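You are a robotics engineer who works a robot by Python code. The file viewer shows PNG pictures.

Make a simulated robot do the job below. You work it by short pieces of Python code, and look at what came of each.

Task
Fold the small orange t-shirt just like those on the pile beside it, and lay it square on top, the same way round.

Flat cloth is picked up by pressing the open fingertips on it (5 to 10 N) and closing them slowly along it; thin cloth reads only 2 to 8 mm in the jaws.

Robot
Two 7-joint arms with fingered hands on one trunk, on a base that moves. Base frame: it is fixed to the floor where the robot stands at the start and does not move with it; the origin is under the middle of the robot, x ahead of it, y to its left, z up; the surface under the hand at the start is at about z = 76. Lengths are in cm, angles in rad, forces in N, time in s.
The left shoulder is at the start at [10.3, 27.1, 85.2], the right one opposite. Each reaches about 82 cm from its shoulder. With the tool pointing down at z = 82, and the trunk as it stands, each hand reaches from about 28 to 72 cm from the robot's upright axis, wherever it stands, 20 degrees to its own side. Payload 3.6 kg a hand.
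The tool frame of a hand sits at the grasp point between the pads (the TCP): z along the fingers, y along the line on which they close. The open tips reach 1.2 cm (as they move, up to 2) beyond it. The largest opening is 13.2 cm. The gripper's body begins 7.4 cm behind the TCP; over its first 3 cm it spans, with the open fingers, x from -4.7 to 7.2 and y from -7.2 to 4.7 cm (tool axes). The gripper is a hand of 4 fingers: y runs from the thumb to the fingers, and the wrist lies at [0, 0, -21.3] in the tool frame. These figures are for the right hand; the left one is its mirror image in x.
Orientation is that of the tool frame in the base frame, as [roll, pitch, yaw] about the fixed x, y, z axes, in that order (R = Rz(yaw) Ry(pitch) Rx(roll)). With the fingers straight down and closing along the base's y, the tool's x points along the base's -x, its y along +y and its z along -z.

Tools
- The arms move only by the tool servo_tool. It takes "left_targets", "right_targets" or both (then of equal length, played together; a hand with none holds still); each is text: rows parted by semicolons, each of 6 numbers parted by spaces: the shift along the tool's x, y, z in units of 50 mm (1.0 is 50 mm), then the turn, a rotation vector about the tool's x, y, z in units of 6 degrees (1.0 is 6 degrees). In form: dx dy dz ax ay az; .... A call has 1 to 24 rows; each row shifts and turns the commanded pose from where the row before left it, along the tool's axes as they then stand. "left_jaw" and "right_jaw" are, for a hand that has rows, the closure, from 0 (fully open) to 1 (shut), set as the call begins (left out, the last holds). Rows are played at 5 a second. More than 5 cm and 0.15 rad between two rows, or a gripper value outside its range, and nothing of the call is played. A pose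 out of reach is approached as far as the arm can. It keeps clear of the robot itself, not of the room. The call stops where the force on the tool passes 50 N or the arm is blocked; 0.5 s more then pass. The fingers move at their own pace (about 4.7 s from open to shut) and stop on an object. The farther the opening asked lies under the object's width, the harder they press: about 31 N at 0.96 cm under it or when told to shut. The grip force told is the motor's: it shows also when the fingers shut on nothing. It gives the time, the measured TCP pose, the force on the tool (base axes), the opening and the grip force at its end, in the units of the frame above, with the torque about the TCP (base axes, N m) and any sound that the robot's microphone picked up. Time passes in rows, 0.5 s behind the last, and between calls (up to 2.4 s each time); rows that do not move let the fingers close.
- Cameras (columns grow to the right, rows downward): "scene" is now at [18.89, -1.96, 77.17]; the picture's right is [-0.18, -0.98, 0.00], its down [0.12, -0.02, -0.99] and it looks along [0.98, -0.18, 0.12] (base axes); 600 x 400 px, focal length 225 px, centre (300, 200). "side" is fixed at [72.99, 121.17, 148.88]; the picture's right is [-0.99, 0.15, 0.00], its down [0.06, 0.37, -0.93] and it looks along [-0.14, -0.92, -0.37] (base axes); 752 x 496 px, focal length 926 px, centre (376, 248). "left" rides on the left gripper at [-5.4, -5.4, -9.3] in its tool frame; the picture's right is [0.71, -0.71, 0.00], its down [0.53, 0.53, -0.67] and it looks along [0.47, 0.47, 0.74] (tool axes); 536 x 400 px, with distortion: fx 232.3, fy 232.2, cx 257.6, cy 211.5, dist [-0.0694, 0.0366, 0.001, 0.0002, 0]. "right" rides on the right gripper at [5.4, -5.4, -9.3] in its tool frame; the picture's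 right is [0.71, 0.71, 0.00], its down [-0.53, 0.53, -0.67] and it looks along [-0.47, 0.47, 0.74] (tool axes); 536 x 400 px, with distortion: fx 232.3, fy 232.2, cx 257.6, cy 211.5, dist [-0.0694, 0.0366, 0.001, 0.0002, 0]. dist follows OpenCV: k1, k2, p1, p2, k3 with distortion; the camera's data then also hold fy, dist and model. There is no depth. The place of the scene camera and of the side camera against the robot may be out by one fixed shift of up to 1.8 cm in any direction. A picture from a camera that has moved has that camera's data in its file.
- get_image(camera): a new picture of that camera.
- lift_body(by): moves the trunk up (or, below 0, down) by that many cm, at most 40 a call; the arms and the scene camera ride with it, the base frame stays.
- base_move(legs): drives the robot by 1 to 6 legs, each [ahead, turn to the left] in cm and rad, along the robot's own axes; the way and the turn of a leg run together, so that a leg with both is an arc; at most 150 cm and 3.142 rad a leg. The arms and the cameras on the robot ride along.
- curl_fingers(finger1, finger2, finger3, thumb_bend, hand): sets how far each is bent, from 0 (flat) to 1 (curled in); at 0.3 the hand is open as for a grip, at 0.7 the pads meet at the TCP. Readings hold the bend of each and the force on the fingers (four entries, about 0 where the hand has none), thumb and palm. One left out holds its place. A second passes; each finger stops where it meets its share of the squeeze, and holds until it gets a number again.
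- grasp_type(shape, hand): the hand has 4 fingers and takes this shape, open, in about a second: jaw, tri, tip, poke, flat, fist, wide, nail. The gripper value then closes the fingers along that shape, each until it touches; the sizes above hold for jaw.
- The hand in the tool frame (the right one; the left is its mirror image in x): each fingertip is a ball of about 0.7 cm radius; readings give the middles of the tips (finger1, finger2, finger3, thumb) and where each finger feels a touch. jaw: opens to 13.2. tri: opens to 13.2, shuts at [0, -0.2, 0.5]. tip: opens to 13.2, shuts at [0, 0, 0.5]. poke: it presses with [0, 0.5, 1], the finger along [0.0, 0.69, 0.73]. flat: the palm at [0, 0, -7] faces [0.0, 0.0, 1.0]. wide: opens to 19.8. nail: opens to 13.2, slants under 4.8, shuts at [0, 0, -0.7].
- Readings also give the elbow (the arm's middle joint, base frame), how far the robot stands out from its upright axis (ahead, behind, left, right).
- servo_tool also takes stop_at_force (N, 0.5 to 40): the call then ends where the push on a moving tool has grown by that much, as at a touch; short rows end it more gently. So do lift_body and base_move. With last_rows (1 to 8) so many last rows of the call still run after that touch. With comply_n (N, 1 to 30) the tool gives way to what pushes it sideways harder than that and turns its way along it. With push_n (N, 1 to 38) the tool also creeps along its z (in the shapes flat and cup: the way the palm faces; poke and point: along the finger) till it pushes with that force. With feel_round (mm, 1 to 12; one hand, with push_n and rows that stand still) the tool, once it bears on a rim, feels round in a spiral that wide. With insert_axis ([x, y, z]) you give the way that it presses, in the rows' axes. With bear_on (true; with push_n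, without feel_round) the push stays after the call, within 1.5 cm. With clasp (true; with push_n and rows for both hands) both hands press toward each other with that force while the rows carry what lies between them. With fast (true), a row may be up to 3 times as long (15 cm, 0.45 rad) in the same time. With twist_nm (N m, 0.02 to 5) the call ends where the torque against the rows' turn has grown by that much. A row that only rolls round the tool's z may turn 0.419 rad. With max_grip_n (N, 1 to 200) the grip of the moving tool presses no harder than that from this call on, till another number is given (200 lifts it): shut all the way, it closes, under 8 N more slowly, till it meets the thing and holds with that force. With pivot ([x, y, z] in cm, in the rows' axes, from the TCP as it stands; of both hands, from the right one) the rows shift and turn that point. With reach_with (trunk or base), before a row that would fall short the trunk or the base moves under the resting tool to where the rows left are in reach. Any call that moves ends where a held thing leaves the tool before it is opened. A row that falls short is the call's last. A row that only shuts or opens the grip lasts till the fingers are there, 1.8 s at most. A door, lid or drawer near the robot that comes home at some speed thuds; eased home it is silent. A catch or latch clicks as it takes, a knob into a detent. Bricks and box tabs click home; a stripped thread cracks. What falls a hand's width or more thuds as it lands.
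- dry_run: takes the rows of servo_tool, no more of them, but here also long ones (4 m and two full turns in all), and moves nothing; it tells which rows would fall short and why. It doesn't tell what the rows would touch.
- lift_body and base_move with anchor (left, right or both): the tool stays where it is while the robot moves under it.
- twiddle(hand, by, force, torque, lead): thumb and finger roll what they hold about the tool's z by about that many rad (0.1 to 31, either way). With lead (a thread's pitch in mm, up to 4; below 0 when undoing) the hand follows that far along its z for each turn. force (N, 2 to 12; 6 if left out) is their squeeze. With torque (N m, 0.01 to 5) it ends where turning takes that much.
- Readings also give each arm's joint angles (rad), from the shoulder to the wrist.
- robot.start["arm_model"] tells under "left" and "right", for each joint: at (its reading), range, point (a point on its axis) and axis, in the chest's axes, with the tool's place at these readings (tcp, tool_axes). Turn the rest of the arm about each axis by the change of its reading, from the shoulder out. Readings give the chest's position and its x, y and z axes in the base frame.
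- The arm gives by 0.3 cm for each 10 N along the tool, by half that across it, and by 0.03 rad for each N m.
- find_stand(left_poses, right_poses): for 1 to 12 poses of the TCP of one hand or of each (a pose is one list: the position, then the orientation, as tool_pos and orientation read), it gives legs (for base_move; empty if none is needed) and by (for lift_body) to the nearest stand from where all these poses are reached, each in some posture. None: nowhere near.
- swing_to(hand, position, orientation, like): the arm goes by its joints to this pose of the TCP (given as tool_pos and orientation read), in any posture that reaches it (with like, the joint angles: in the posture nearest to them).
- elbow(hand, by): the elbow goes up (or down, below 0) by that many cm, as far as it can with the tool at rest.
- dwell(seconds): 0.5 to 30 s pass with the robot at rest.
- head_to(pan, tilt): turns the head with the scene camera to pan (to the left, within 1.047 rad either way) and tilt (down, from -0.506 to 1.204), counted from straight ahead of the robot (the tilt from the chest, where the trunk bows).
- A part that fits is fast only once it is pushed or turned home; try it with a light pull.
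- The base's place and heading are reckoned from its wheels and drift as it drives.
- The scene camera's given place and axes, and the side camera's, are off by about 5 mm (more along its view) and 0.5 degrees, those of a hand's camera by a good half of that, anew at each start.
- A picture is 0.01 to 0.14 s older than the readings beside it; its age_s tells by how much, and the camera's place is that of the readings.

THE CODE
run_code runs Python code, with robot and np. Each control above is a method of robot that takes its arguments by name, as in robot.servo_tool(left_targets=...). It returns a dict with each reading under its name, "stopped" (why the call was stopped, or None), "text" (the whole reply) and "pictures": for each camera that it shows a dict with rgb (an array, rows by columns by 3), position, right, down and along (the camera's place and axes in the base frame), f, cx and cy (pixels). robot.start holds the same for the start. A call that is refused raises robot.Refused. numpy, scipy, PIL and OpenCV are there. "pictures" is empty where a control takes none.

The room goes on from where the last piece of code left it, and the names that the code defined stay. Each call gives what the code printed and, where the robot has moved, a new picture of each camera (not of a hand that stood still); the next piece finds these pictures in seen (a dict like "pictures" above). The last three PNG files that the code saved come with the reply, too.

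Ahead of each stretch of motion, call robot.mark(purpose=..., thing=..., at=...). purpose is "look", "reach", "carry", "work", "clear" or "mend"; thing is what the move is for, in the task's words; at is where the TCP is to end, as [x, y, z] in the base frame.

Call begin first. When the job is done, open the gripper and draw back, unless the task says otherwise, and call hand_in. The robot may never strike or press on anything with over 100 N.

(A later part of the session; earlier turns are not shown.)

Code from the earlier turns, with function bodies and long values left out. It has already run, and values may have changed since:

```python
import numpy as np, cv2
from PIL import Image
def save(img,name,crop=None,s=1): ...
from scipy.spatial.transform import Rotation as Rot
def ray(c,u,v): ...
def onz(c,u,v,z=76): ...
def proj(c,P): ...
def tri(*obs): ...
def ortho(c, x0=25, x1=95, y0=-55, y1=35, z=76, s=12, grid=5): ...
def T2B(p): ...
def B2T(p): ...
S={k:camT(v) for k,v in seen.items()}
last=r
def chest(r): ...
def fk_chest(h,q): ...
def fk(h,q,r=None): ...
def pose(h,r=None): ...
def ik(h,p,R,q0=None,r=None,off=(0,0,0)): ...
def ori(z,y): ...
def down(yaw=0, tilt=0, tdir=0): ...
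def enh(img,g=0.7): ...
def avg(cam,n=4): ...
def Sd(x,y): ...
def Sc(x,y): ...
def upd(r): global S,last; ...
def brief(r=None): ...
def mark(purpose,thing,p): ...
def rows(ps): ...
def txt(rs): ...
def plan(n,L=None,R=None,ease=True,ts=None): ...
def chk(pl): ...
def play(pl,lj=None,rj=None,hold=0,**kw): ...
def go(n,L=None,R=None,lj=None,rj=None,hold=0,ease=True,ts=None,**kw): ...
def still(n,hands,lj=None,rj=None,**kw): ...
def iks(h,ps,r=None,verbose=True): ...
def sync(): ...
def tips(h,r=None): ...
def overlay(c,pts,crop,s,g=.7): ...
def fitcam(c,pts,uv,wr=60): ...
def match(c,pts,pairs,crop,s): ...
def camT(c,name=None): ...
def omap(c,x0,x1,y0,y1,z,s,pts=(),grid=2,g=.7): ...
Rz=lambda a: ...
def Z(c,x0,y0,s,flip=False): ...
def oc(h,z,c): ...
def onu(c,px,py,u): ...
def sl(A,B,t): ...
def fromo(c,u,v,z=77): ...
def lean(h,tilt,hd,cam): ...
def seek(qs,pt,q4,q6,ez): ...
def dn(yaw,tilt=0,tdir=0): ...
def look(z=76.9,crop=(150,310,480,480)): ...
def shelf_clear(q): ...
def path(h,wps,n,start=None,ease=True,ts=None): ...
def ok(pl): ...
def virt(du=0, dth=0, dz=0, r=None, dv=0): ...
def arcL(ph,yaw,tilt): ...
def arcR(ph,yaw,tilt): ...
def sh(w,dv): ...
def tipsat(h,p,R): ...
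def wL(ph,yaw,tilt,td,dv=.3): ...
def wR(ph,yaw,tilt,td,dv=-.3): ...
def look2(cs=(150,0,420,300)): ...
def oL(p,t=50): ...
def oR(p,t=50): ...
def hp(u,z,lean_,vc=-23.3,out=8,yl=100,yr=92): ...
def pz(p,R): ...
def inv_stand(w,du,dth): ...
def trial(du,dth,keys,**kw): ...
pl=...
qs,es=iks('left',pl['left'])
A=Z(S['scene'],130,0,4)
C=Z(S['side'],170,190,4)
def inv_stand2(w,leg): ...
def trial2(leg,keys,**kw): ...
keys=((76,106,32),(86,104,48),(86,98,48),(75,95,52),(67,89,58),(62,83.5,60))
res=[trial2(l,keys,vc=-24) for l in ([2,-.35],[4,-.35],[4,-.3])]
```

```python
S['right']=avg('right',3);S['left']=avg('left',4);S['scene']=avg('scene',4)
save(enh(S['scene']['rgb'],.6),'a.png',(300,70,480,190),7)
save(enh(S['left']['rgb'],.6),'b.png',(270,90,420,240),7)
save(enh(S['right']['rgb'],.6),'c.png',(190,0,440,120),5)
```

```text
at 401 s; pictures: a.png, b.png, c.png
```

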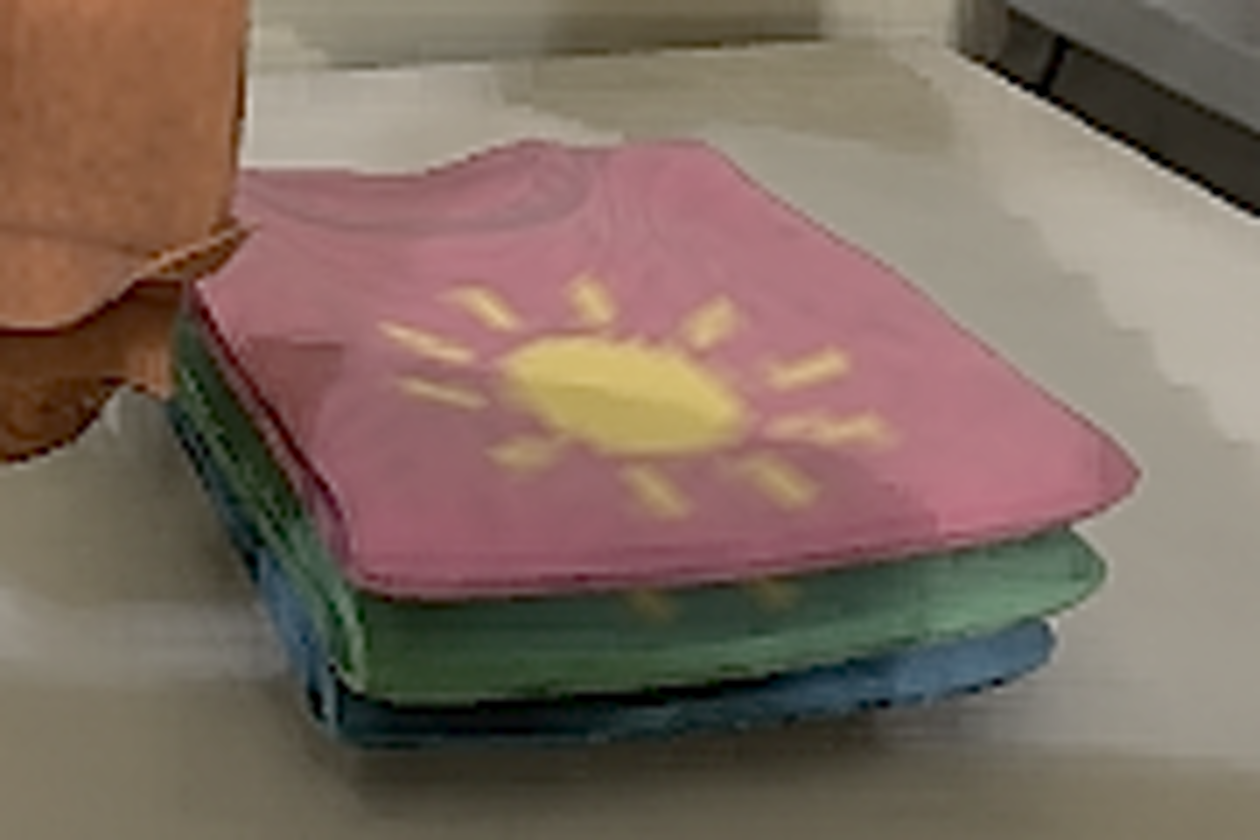

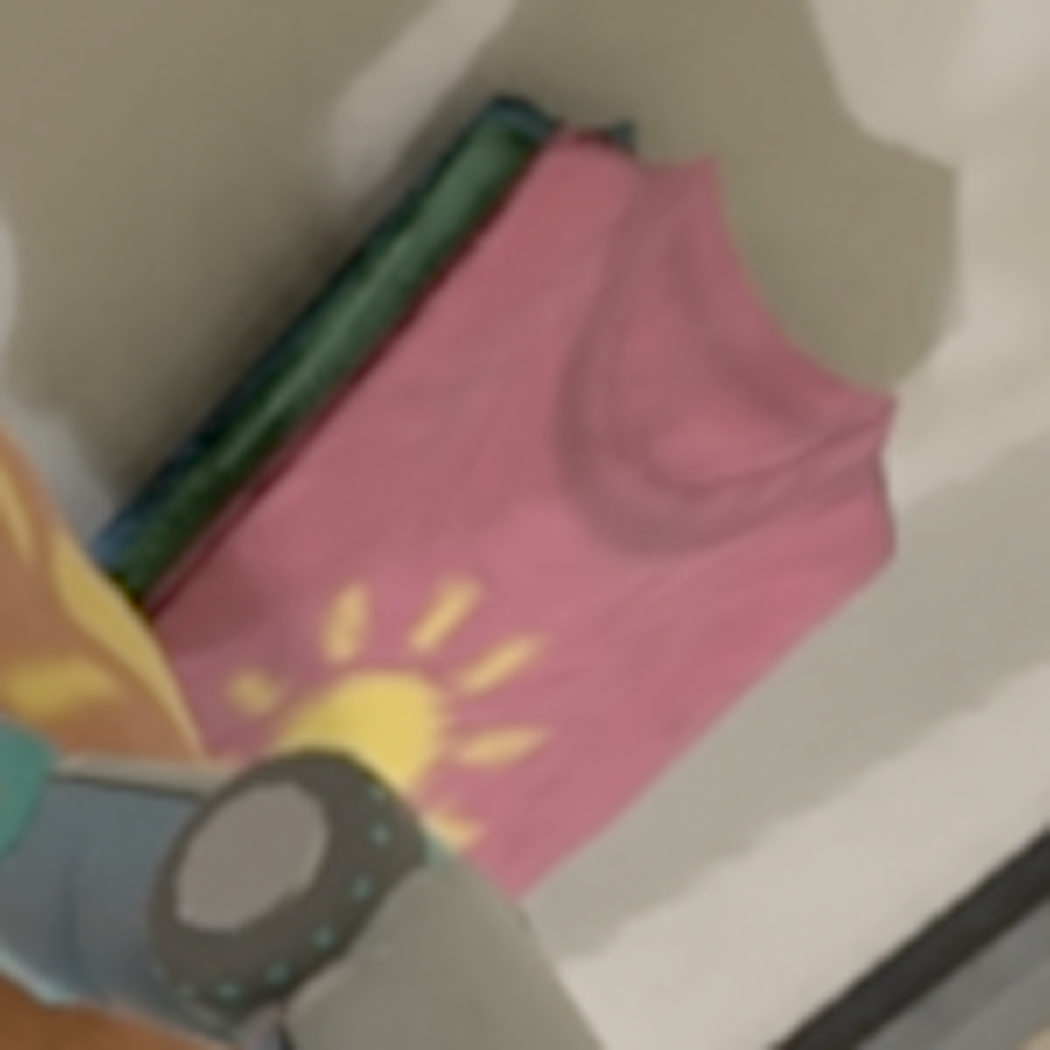

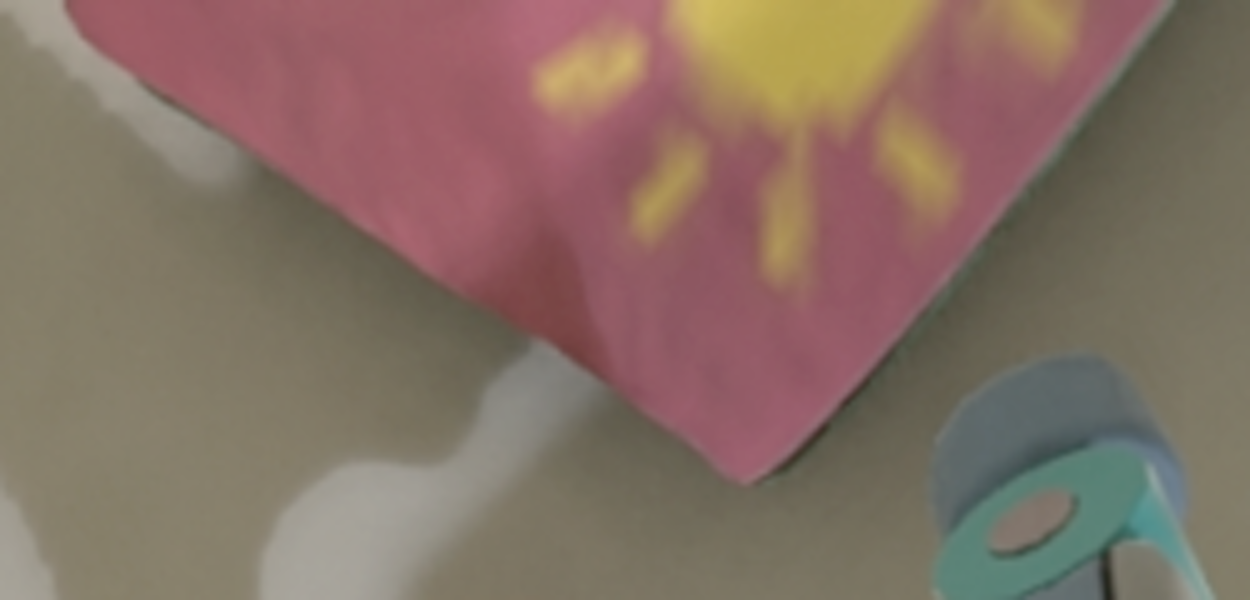

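```python
A=Z(S['scene'],300,70,7);Ll=Z(S['left'],270,90,7);Rr=Z(S['right'],190,0,5)
print('tipR',tri(A(530,142),Ll(895,402)),'shR',tri(A(705,143),Ll(893,555)))
print('foldL',tri(A(355,570),Rr(745,483)))
print('ray',tri(A(485,305),Ll(445,615),), tri(A(425,342),Ll(347,622),Rr(590,68)), tri(A(440,392),Ll(255,690),Rr(668,188)))
print('shL',tri(Ll(565,135),Rr(70,20)))
for z in (81.3,81.8): print(z,'foldR',onz(*A(1135,472),z).round(1),'foldL',onz(*Rr(745,483),z).round(1),'shL',onz(*Ll(565,135),z).round(1),'tipL',onz(*Ll(718,158),z).round(1),'tipR',onz(*Ll(895,402),z).round(1),'shR',onz(*Ll(893,555),z).round(1),'sun',onz(*A(622,395),z).round(1))
Image.fromarray(np.hstack([omap(S[c],56,88,-38,-10,81.6,16,grid=2,g=.7) for c in ('left','right','scene')])).save('a.png')
```

```text
tipR (array([ 82.19, -28.03,  81.91]), [0.12, 0.12]) shR (array([ 79.85, -32.14,  82.36]), [0.01, 0.01])
foldL (array([ 61.39, -14.96,  81.72]), [0.09, 0.09])
ray (array([ 71.01, -21.79,  82.33]), [0.13, 0.13]) (array([ 69.42, -19.52,  82.38]), [0.13, 0.17, 0.16]) (array([ 66.71, -18.74,  82.56]), [0.13, 0.18, 0.18])
shL (array([ 80.03, -14.46,  82.51]), [0.02, 0.02])
81.3 foldR [ 62.7 -33.4  81.3] foldL [ 61.4 -14.9  81.3] shL [ 80.3 -15.3  81.3] tipL [ 82.4 -18.9  81.3] tipR [ 82.4 -28.9  81.3] shR [ 80.1 -33.5  81.3] sun [ 67.9 -24.   81.3]
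81.8 foldR [ 61.9 -32.6  81.8] foldL [ 61.4 -14.9  81.8] shL [ 80.2 -15.   81.8] tipL [ 82.3 -18.5  81.8] tipR [ 82.2 -28.3  81.8] shR [ 80.  -32.9  81.8] sun [ 67.  -23.4  81.8]
at 401 s; pictures: a.png
```

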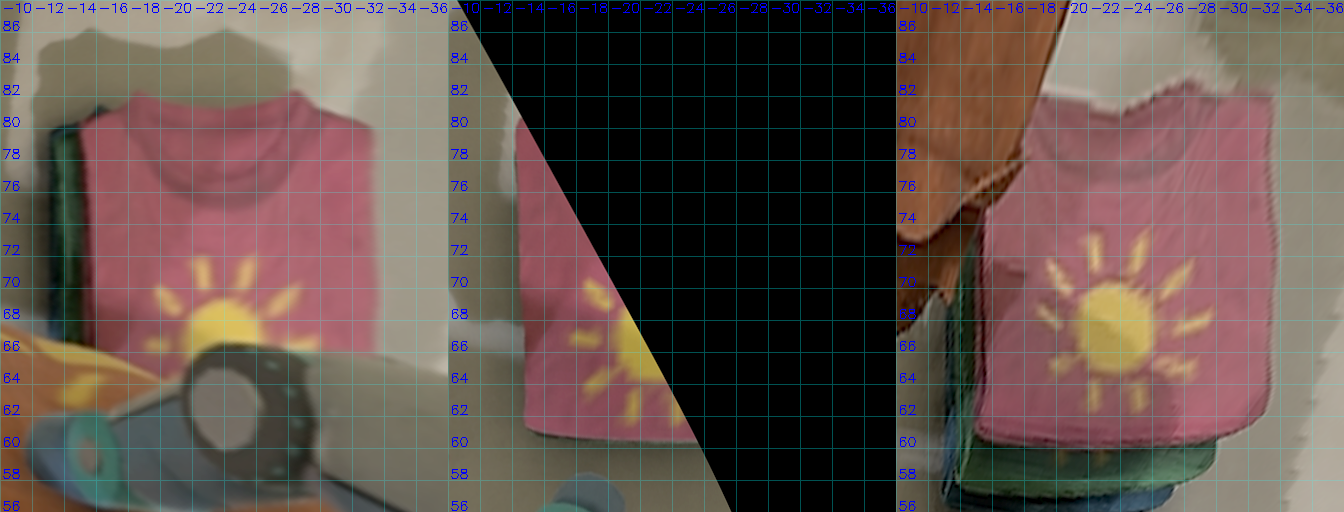

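```python
def pk(c,psi,lam,sep=12.7,out=5,dz=.15):
    Q=Rot.from_euler('z',psi,degrees=True).as_matrix(); P=Rot.from_euler('y',-lam,degrees=True).as_matrix(); c=np.array(c,float)
    return (c+Q@[0,sep/2,-dz/2],Q@P@dn(105,out,-90)),(c+Q@[0,-sep/2,dz/2],Q@P@dn(94,out,90))
def pkplan(keys,n,ts=None,ease=True):
    ws=[pk(*k) for k in keys]
    return plan(n,L=[w[0] for w in ws],R=[w[1] for w in ws],ts=ts,ease=ease)
w=pk([67.08,-4.4,104.4],-20,13)
print([np.degrees(Rot.from_matrix(w[i][1]@pose(h)[1].T).magnitude()).round(1) for i,h in enumerate(('left','right'))],w[0][0].round(1),w[1][0].round(1))
pl=pkplan([([72,-11,106],-13,22),([79,-20,106.3],-4,35),([83.5,-23.6,105.8],0,45)],17)
if ok(pl):
    play(pl)
    S['right']=avg('right',2);S['left']=avg('left',2);S['scene']=avg('scene',3);S['side']=avg('side',2)
    save(enh(S['side']['rgb'],.6),'a.png',(130,120,430,370),4)
    save(np.hstack([enh(S['left']['rgb'],.5),enh(S['right']['rgb'],.5)]),'b.png',None,1.4)
    save(enh(S['scene']['rgb'],.5),'c.png',(270,0,490,190),5)
```

```text
[np.float64(1.3), np.float64(0.3)] [ 69.3   1.6 104.3] [ 64.9 -10.4 104.5]
t=405.8 stopped=None
 left p=[ 83.47 -17.24 105.79] z=[ 0.7  -0.09 -0.7 ] y=[-0.7  -0.26 -0.67] F=[-0.   0.7 -0.6] open=1.39 grip=23.1 ff=[0.0, 0.0, 0.0, 0.0, 0.1, 0.0]
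 right p=[ 83.57 -29.93 105.95] z=[ 0.71  0.08 -0.7 ] y=[-0.7  -0.07 -0.71] F=[ 1.1 -0.1 -0.9] open=1.08 grip=21.8 ff=[0.1, 0.0, 0.2, 0.0, 0.0, 0.0]
at 407 s; pictures: scene, right, left, side, a.png, b.png, c.png
```

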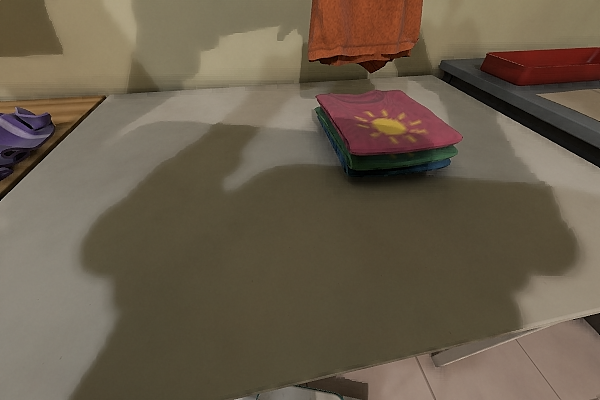

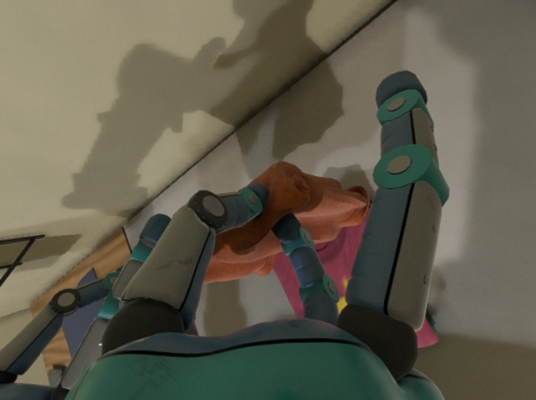

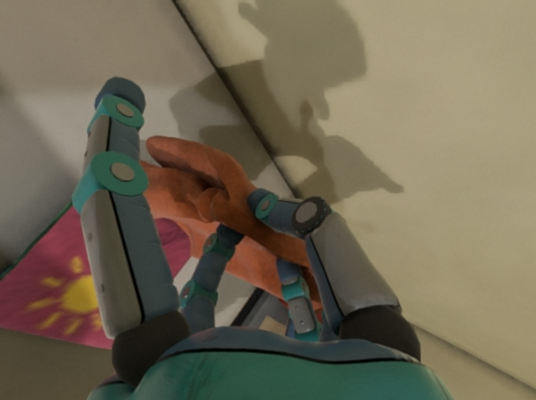

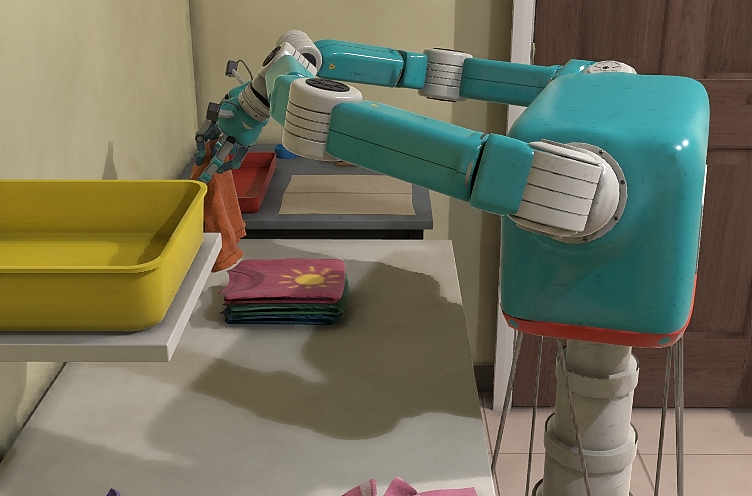

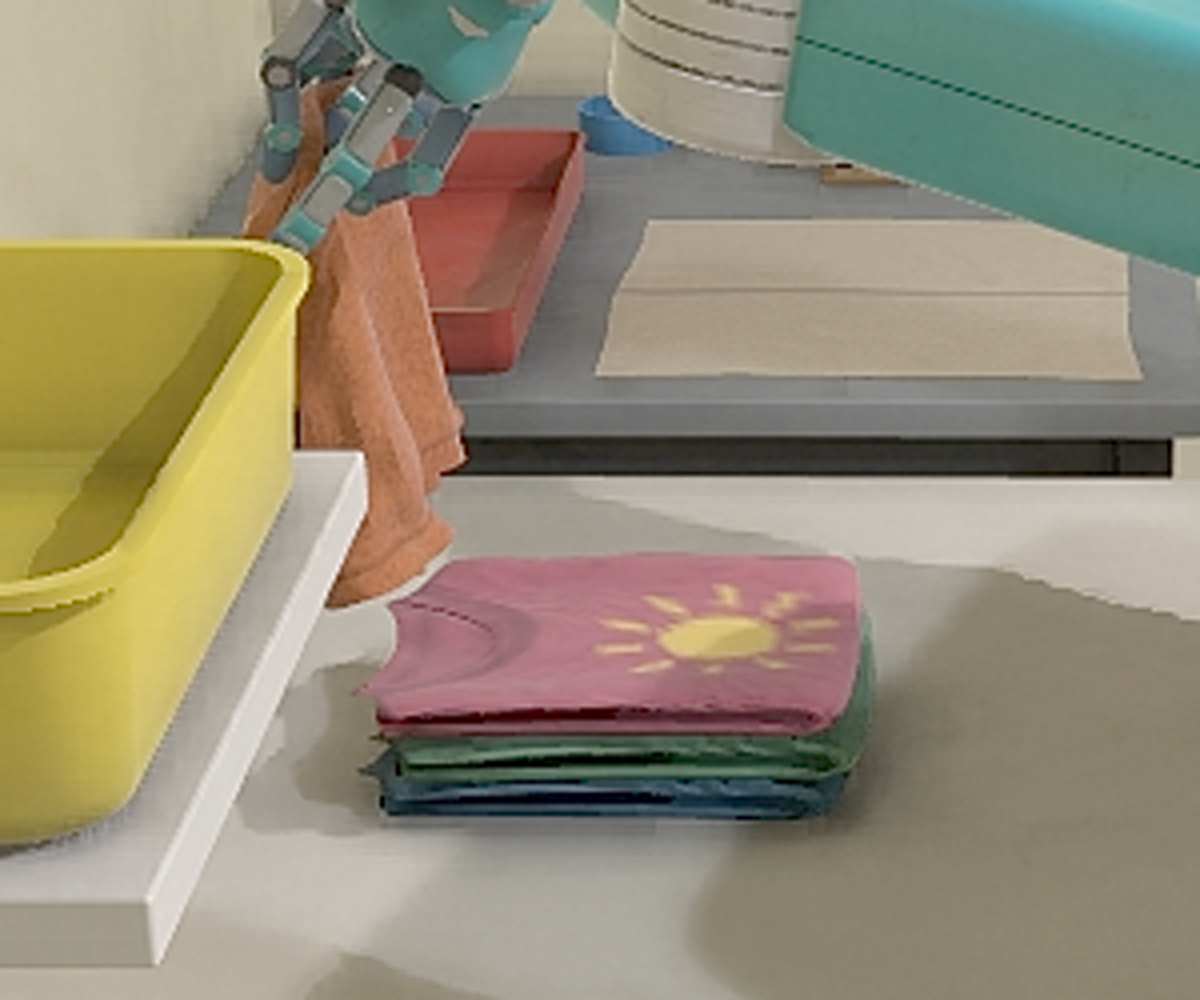

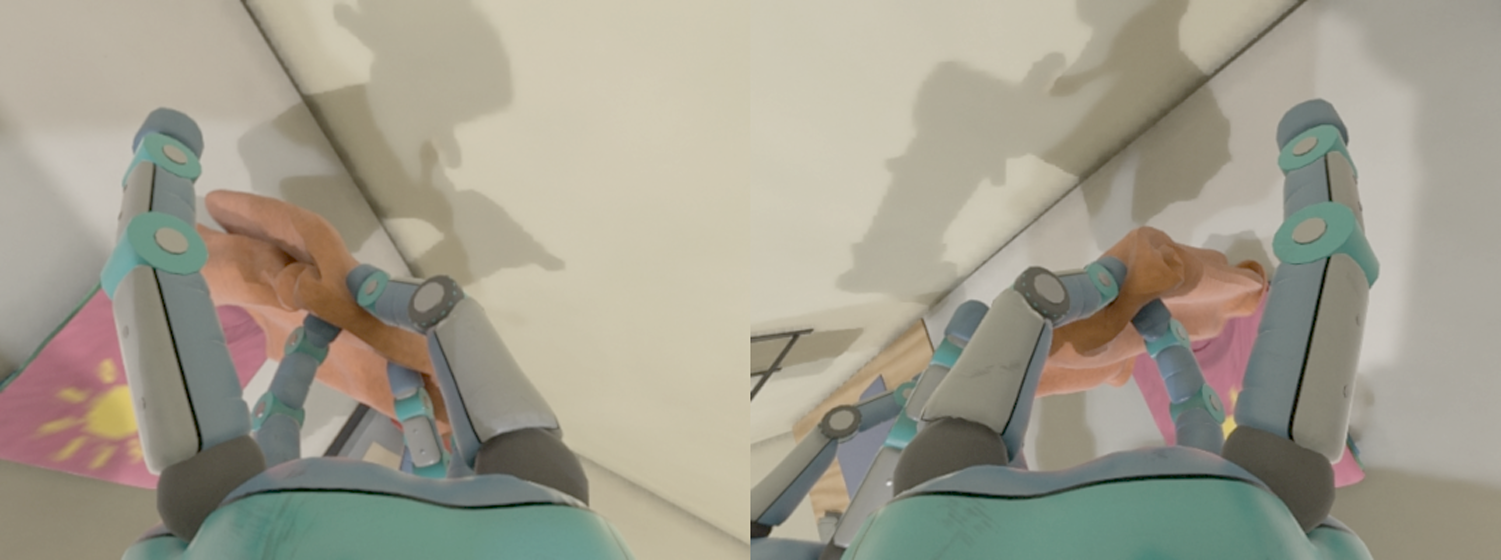

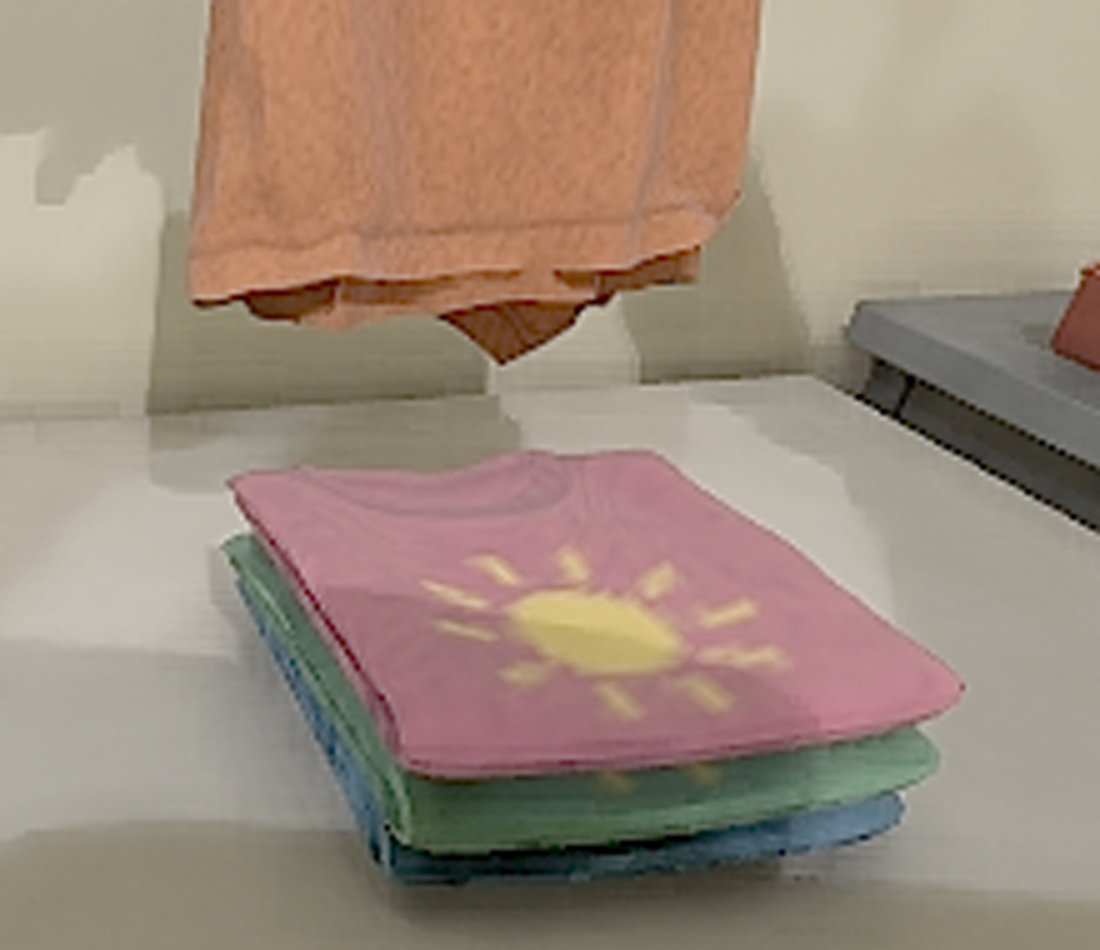

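```python
A=Z(S['scene'],270,0,5);C=Z(S['side'],130,120,4)
for c in ((335,606),(385,595),(420,572),(452,540)): print('hem L',c,tri(A(193,300),C(*c)))
print('hem near bulge',tri(A(345,280),C(452,540)),'hem R',tri(A(735,210),C(462,412)),tri(A(697,278),C(465,460)))
print('pile shL',tri(A(230,483),C(378,712)),'shR',tri(A(652,452),C(455,560)),'sun',tri(A(597,632),C(718,637)))
for u in (82,84,86):
    o,d=ray(*A(503,365)); print('tipR',(o+d*(u-o[0])/d[0]).round(1))
    o,d=ray(*A(330,327)); print('back hem',(o+d*(u-o[0])/d[0]).round(1))
```

```text
hem L (335, 606) (array([ 82.48, -13.57,  87.78]), [0.03, 0.03])
hem L (385, 595) (array([ 80.19, -13.09,  88.4 ]), [0.11, 0.11])
hem L (420, 572) (array([ 78.55, -12.84,  89.15]), [0.49, 0.49])
hem L (452, 540) (array([ 77.01, -12.68,  90.07]), [1.06, 1.06])
hem near bulge (array([ 77.93, -17.66,  89.21]), [0.01, 0.01]) hem R (array([ 79.42, -32.02,  90.25]), [0.27, 0.27]) (array([ 79.31, -31.25,  88.19]), [0.35, 0.35])
pile shL (array([ 81.23, -15.05,  81.9 ]), [0.2, 0.2]) shR (array([ 80.31, -32.38,  82.21]), [0.03, 0.03]) sun (array([ 66.93, -23.45,  81.9 ]), [0.06, 0.06])
tipR [ 82.  -25.9  85.2]
back hem [ 82.  -18.7  86.8]
tipR [ 84.  -26.9  84.6]
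back hem [ 84.  -19.4  86.3]
tipR [ 86.  -27.9  84. ]
back hem [ 86.  -20.1  85.8]
at 407 s; pictures: none, as the robot has not moved
```

```python
pl=pkplan([([86.2,-24.2,102.5],0,55),([86,-24.2,98.3],0,60),([80,-24.2,97.8],0,60),([74,-24.2,96.0],0,60)],20,ts=[0,.25,.47,.74,1])
if ok(pl):
    play(pl)
    S['right']=avg('right',2);S['left']=avg('left',2);S['scene']=avg('scene',3);S['side']=avg('side',2)
    save(enh(S['side']['rgb'],.6),'a.png',(170,170,400,350),5)
    save(np.hstack([enh(S['left']['rgb'],.5),enh(S['right']['rgb'],.5)]),'b.png',None,1.4)
    save(enh(S['scene']['rgb'],.5),'c.png',(270,0,490,190),5)
```

```text
t=411.9 stopped=None
 left p=[ 74.07 -17.78  95.87] z=[ 0.86 -0.09 -0.5 ] y=[-0.51 -0.25 -0.82] F=[ 0.3  0.7 -0.7] open=1.39 grip=21.6 ff=[0.1, 0.0, 0.0, 0.1, 0.1, 0.0]
 right p=[ 73.95 -30.53  96.11] z=[ 0.86  0.09 -0.5 ] y=[-0.5  -0.07 -0.86] F=[ 1.5 -0.1 -0.9] open=1.08 grip=21.8 ff=[0.0, 0.1, 0.0, 0.1, 0.1, 0.1]
at 412 s; pictures: scene, right, left, side, a.png, b.png, c.png
```

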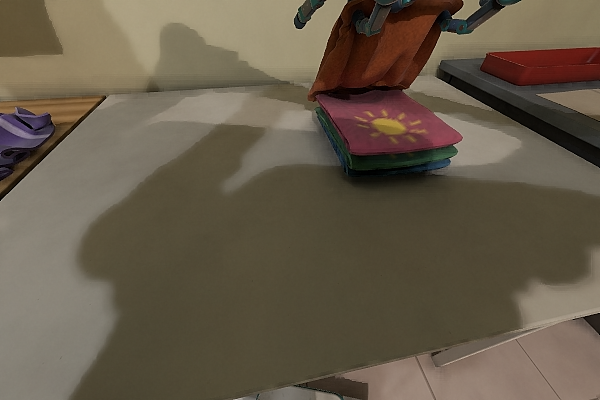

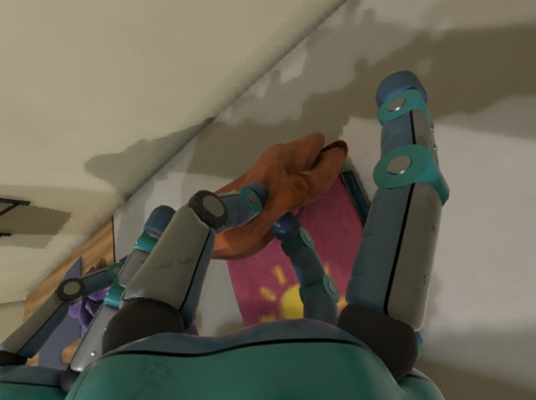

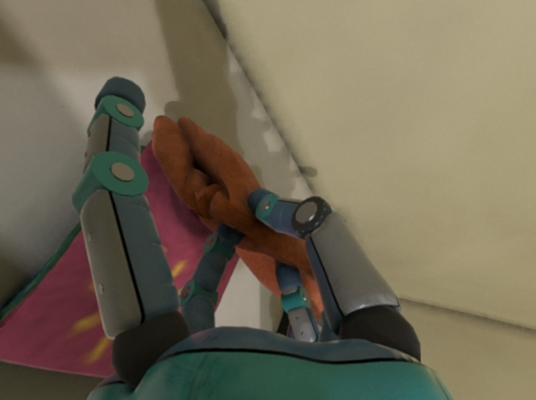

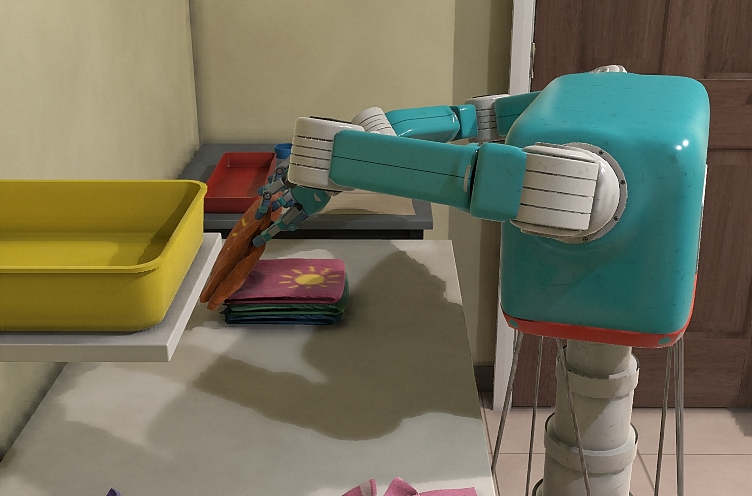

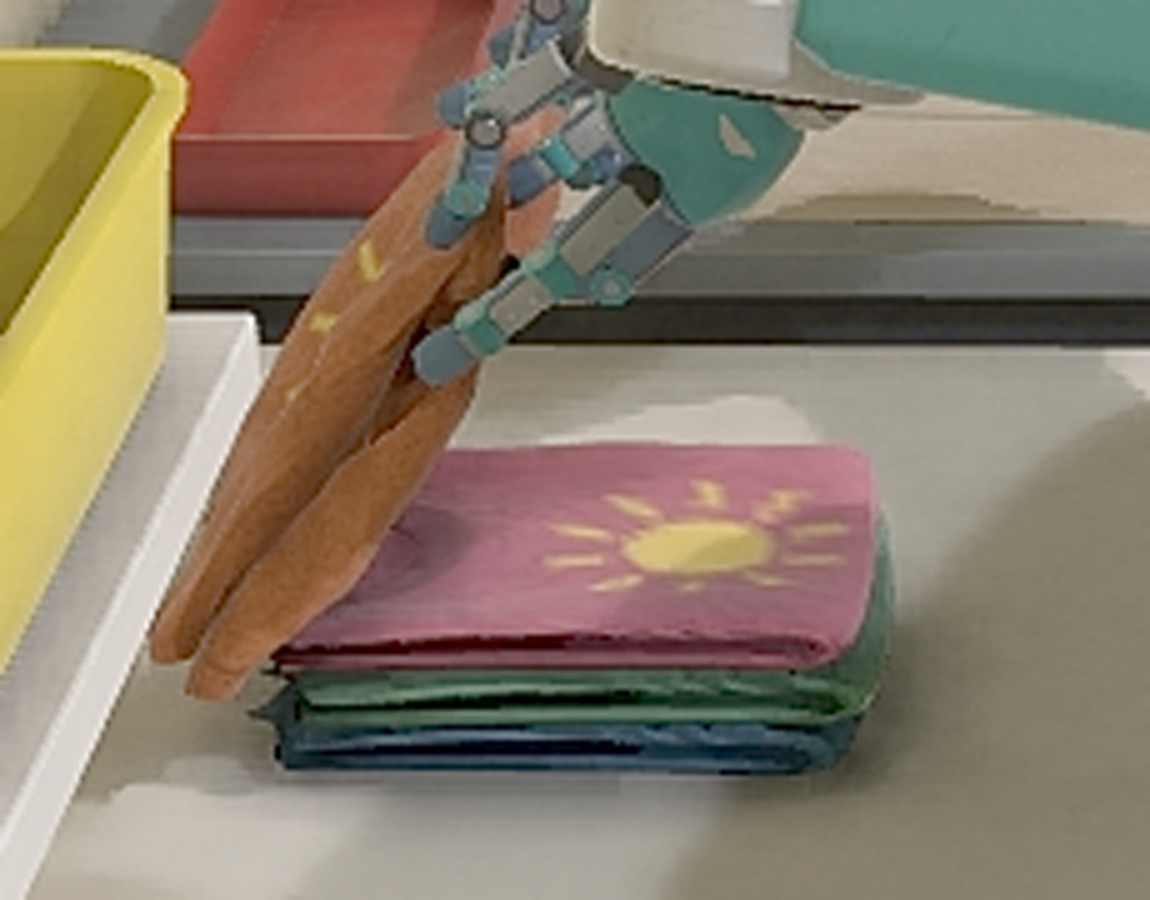

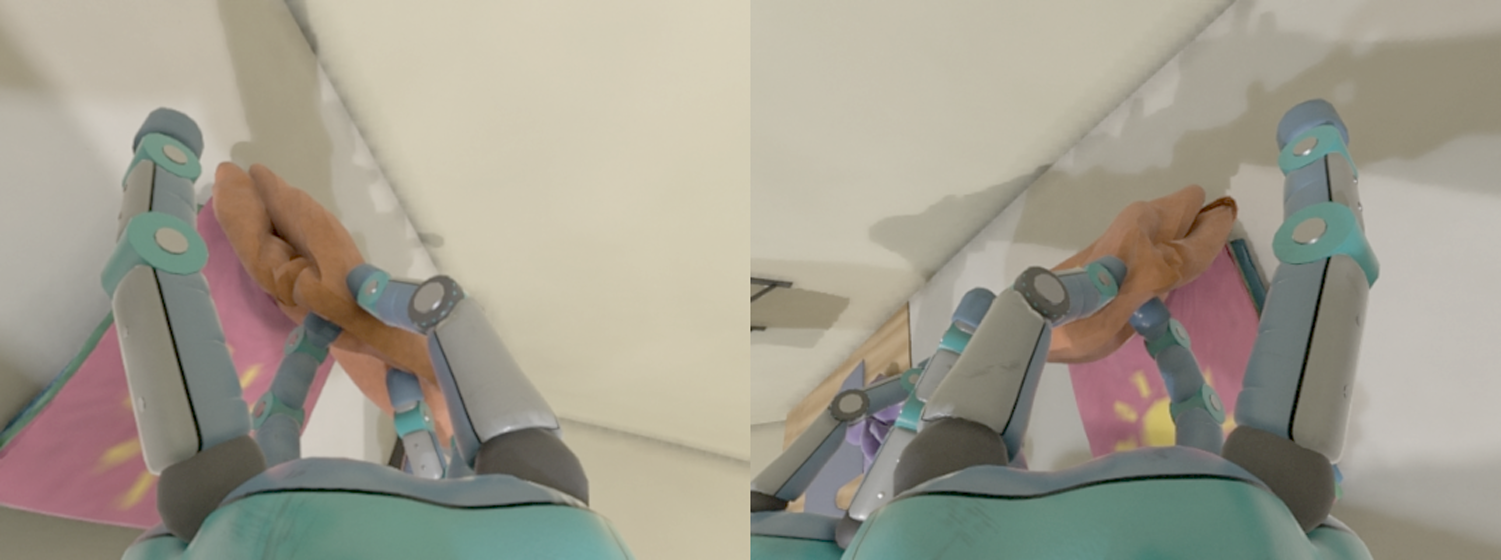

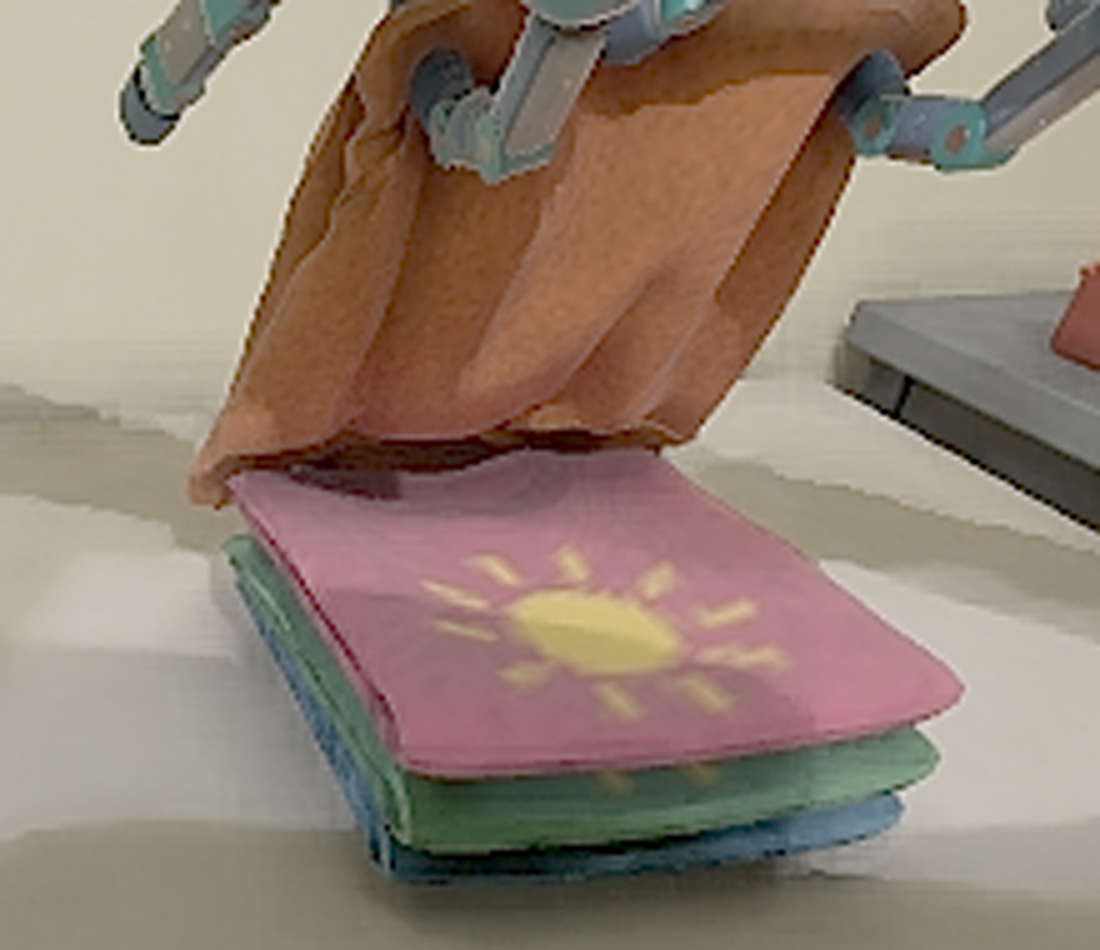

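```python
pl=pkplan([([69,-24.1,92.0],0,61),([64.8,-24.0,87.3],0,63)],10,ts=[0,.5,1])
if ok(pl):
    play(pl)
    S['right']=avg('right',2);S['left']=avg('left',2);S['scene']=avg('scene',3);S['side']=avg('side',2)
    save(enh(S['side']['rgb'],.6),'a.png',(180,200,400,350),6)
    Image.fromarray(np.hstack([omap(S[c],56,90,-38,-10,84,20,grid=2,g=.7) for c in ('left','right')])).save('b.png')
    save(enh(S['scene']['rgb'],.5),'c.png',(270,20,490,190),5)
    print(tips('left').round(1),tips('right').round(1))
```

```text
t=414.4 stopped=None
 left p=[ 64.75 -17.63  87.26] z=[ 0.89 -0.09 -0.45] y=[-0.46 -0.26 -0.85] F=[ 0.1  0.7 -0.6] open=1.39 grip=22.4 ff=[0.1, 0.0, 0.0, 0.1, 0.0, 0.1]
 right p=[ 64.8  -30.38  87.31] z=[ 0.89  0.09 -0.45] y=[-0.45 -0.06 -0.89] F=[ 1.4 -0.1 -0.5] open=1.08 grip=22.3 ff=[0.1, 0.1, 0.1, 0.1, 0.0, 0.0]
[[ 64.7 -10.4  85. ]
 [ 64.1 -18.1  85.8]
 [ 65.5 -24.9  89. ]
 [ 65.  -17.6  87.1]] [[ 66.1 -37.9  87.3]
 [ 64.3 -30.5  85.9]
 [ 64.3 -22.9  87. ]
 [ 65.2 -30.3  87.2]]
at 415 s; pictures: scene, right, left, side, a.png, b.png, c.png
```

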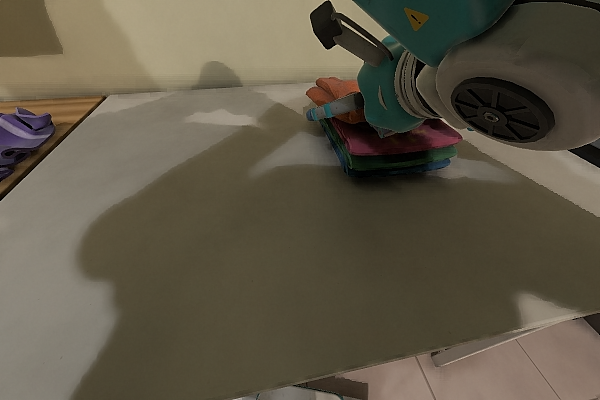

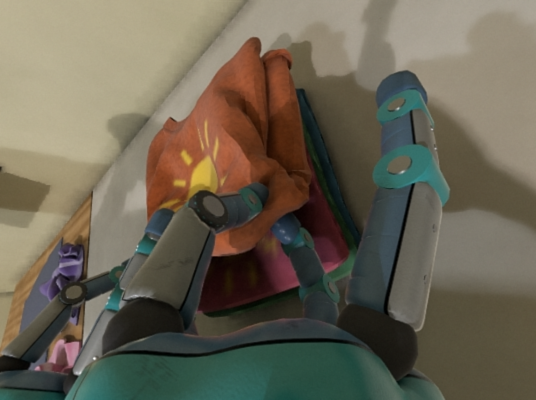

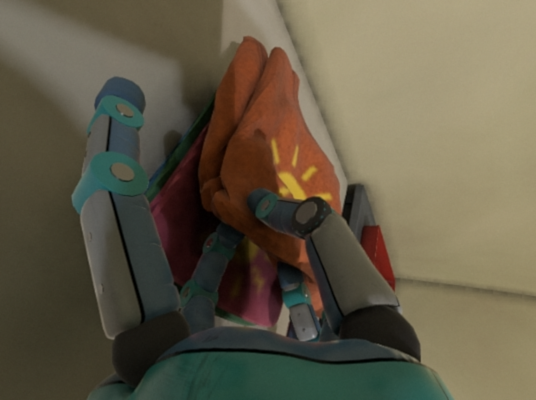

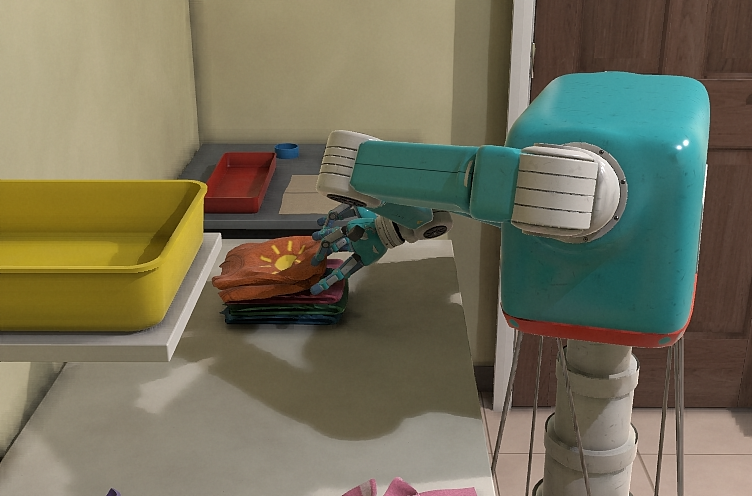

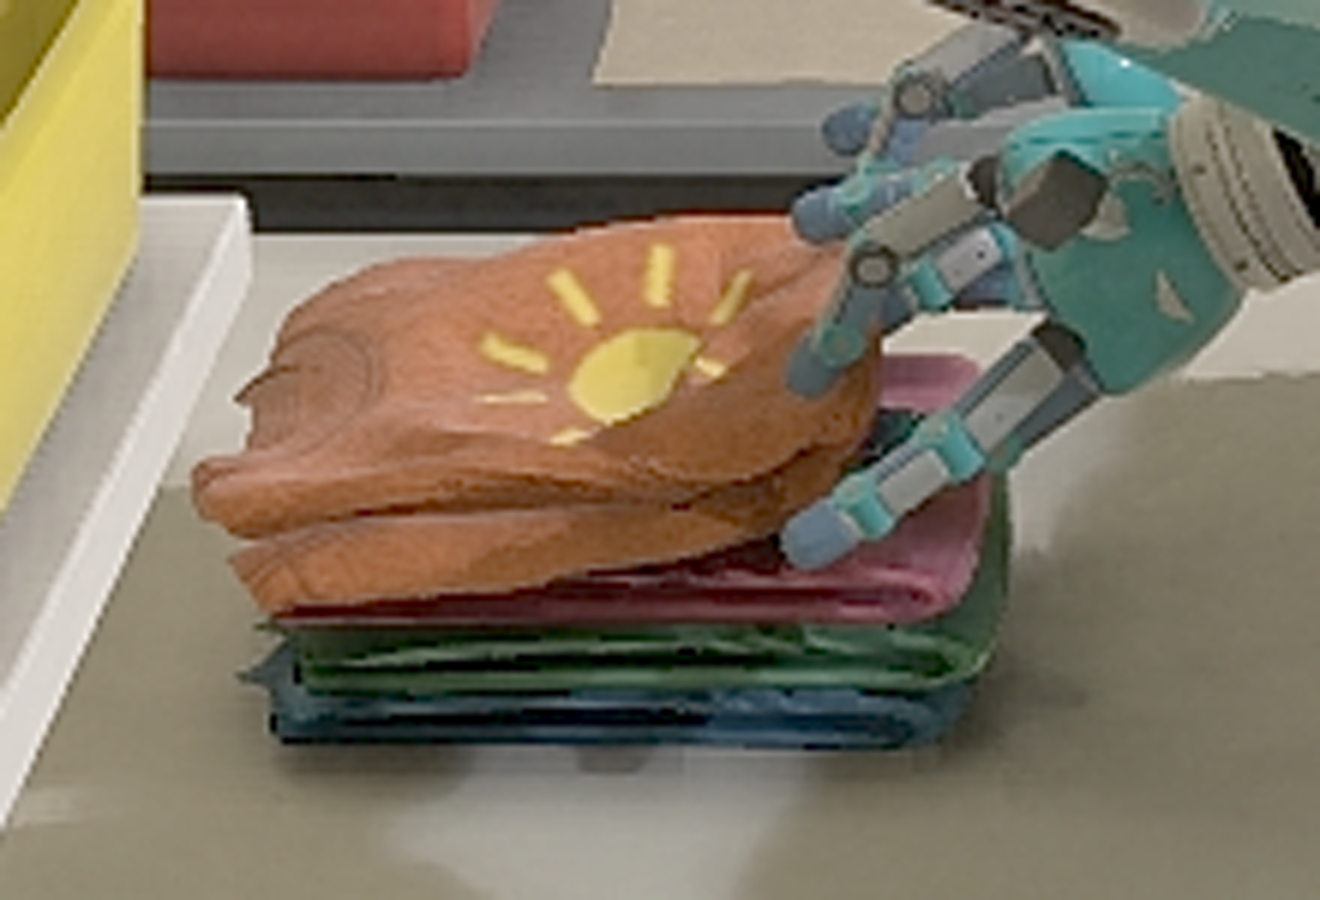

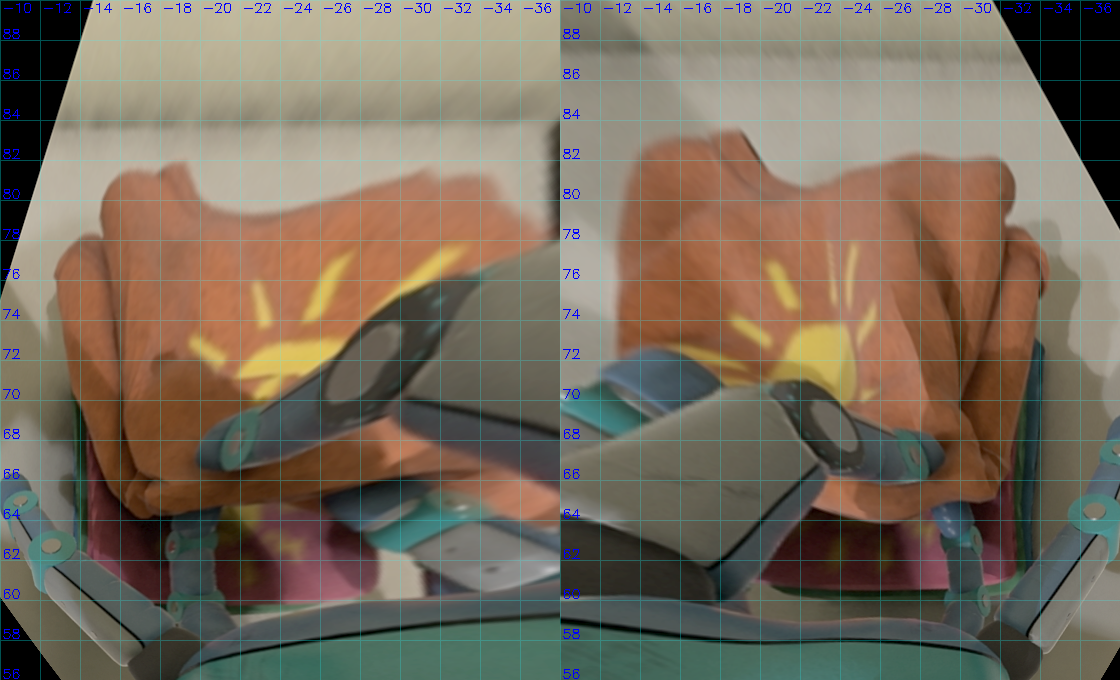

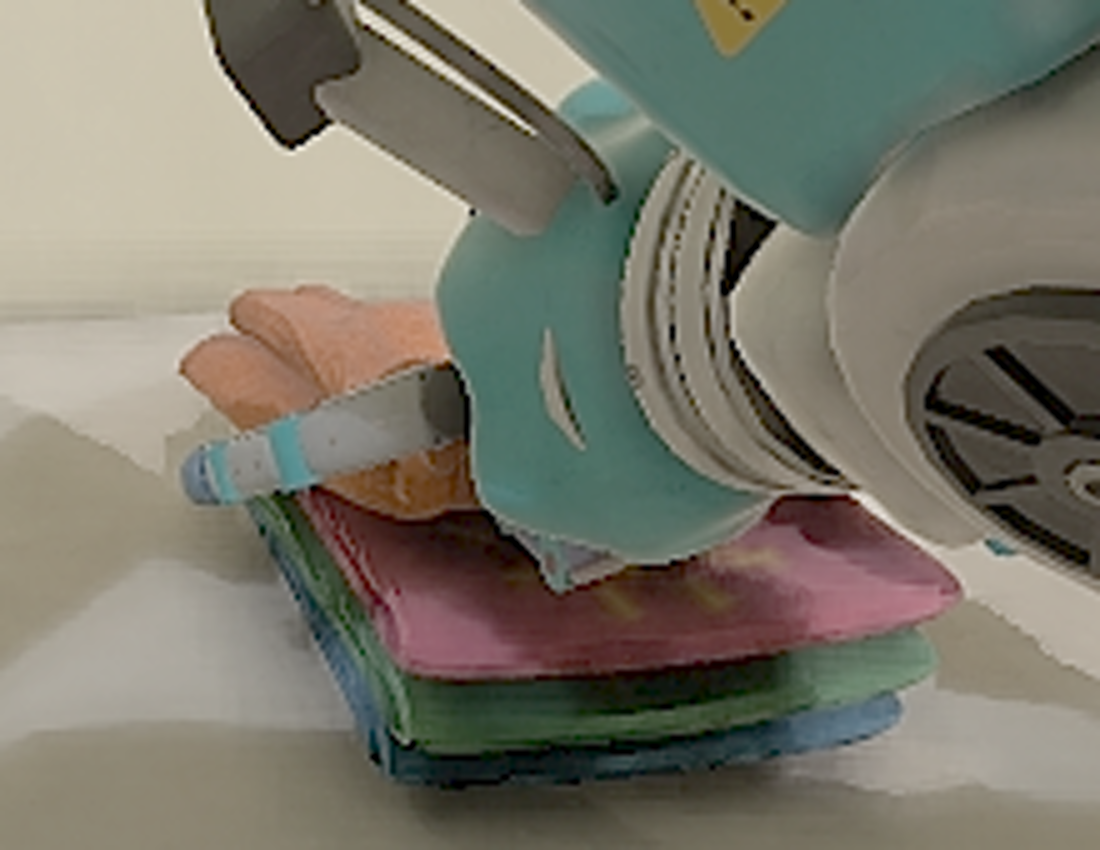

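```python
A=Z(S['scene'],270,20,5);C=Z(S['side'],180,200,6)
print('shL',tri(A(235,300),C(205,505)),tri(A(235,300),(S['left'],277,49)))
print('hemL',tri(A(182,365),C(265,605)),tri(A(182,365),(S['left'],246,38)))
print('shR',tri((S['right'],254,39),C(385,262)),'hemR',onz(S['right'],290,58,83))
print('sun',tri((S['right'],204,178),C(635,375)))
print('tipR',tri((S['right'],215,80),C(235,400)))
print('foldL',tri(A(410,518),(S['left'],205,205)))
print('pile foldR',onz(S['right'],353,247,82), 'pile shR', onz(S['right'],297,92,82))
save(enh(S['right']['rgb'],.6),'a.png',(120,20,400,330),3.5)
save(enh(S['left']['rgb'],.6),'b.png',(120,20,400,330),3.5)
```

```text
shL (array([ 82.96, -15.53,  84.39]), [0.18, 0.18]) (array([ 75.2 , -13.8 ,  86.57]), [0.36, 0.36])
hemL (array([ 80.97, -12.97,  82.59]), [0.05, 0.05]) (array([ 76.84, -12.52,  83.97]), [0.45, 0.45])
shR (array([ 79.94, -32.75,  85.18]), [0.32, 0.32]) hemR [ 77.35010391 -34.22946192  83.        ]
sun (array([ 71.11, -24.16,  84.93]), [0.17, 0.17])
tipR (array([ 83.8 , -26.3 ,  83.09]), [0.36, 0.36])
foldL (array([ 63.88, -16.11,  84.66]), [0.46, 0.46])
pile foldR [ 61.82949222 -32.60478671  82.        ] pile shR [ 74.86732466 -33.38598637  82.        ]
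at 415 s; pictures: a.png, b.png
```

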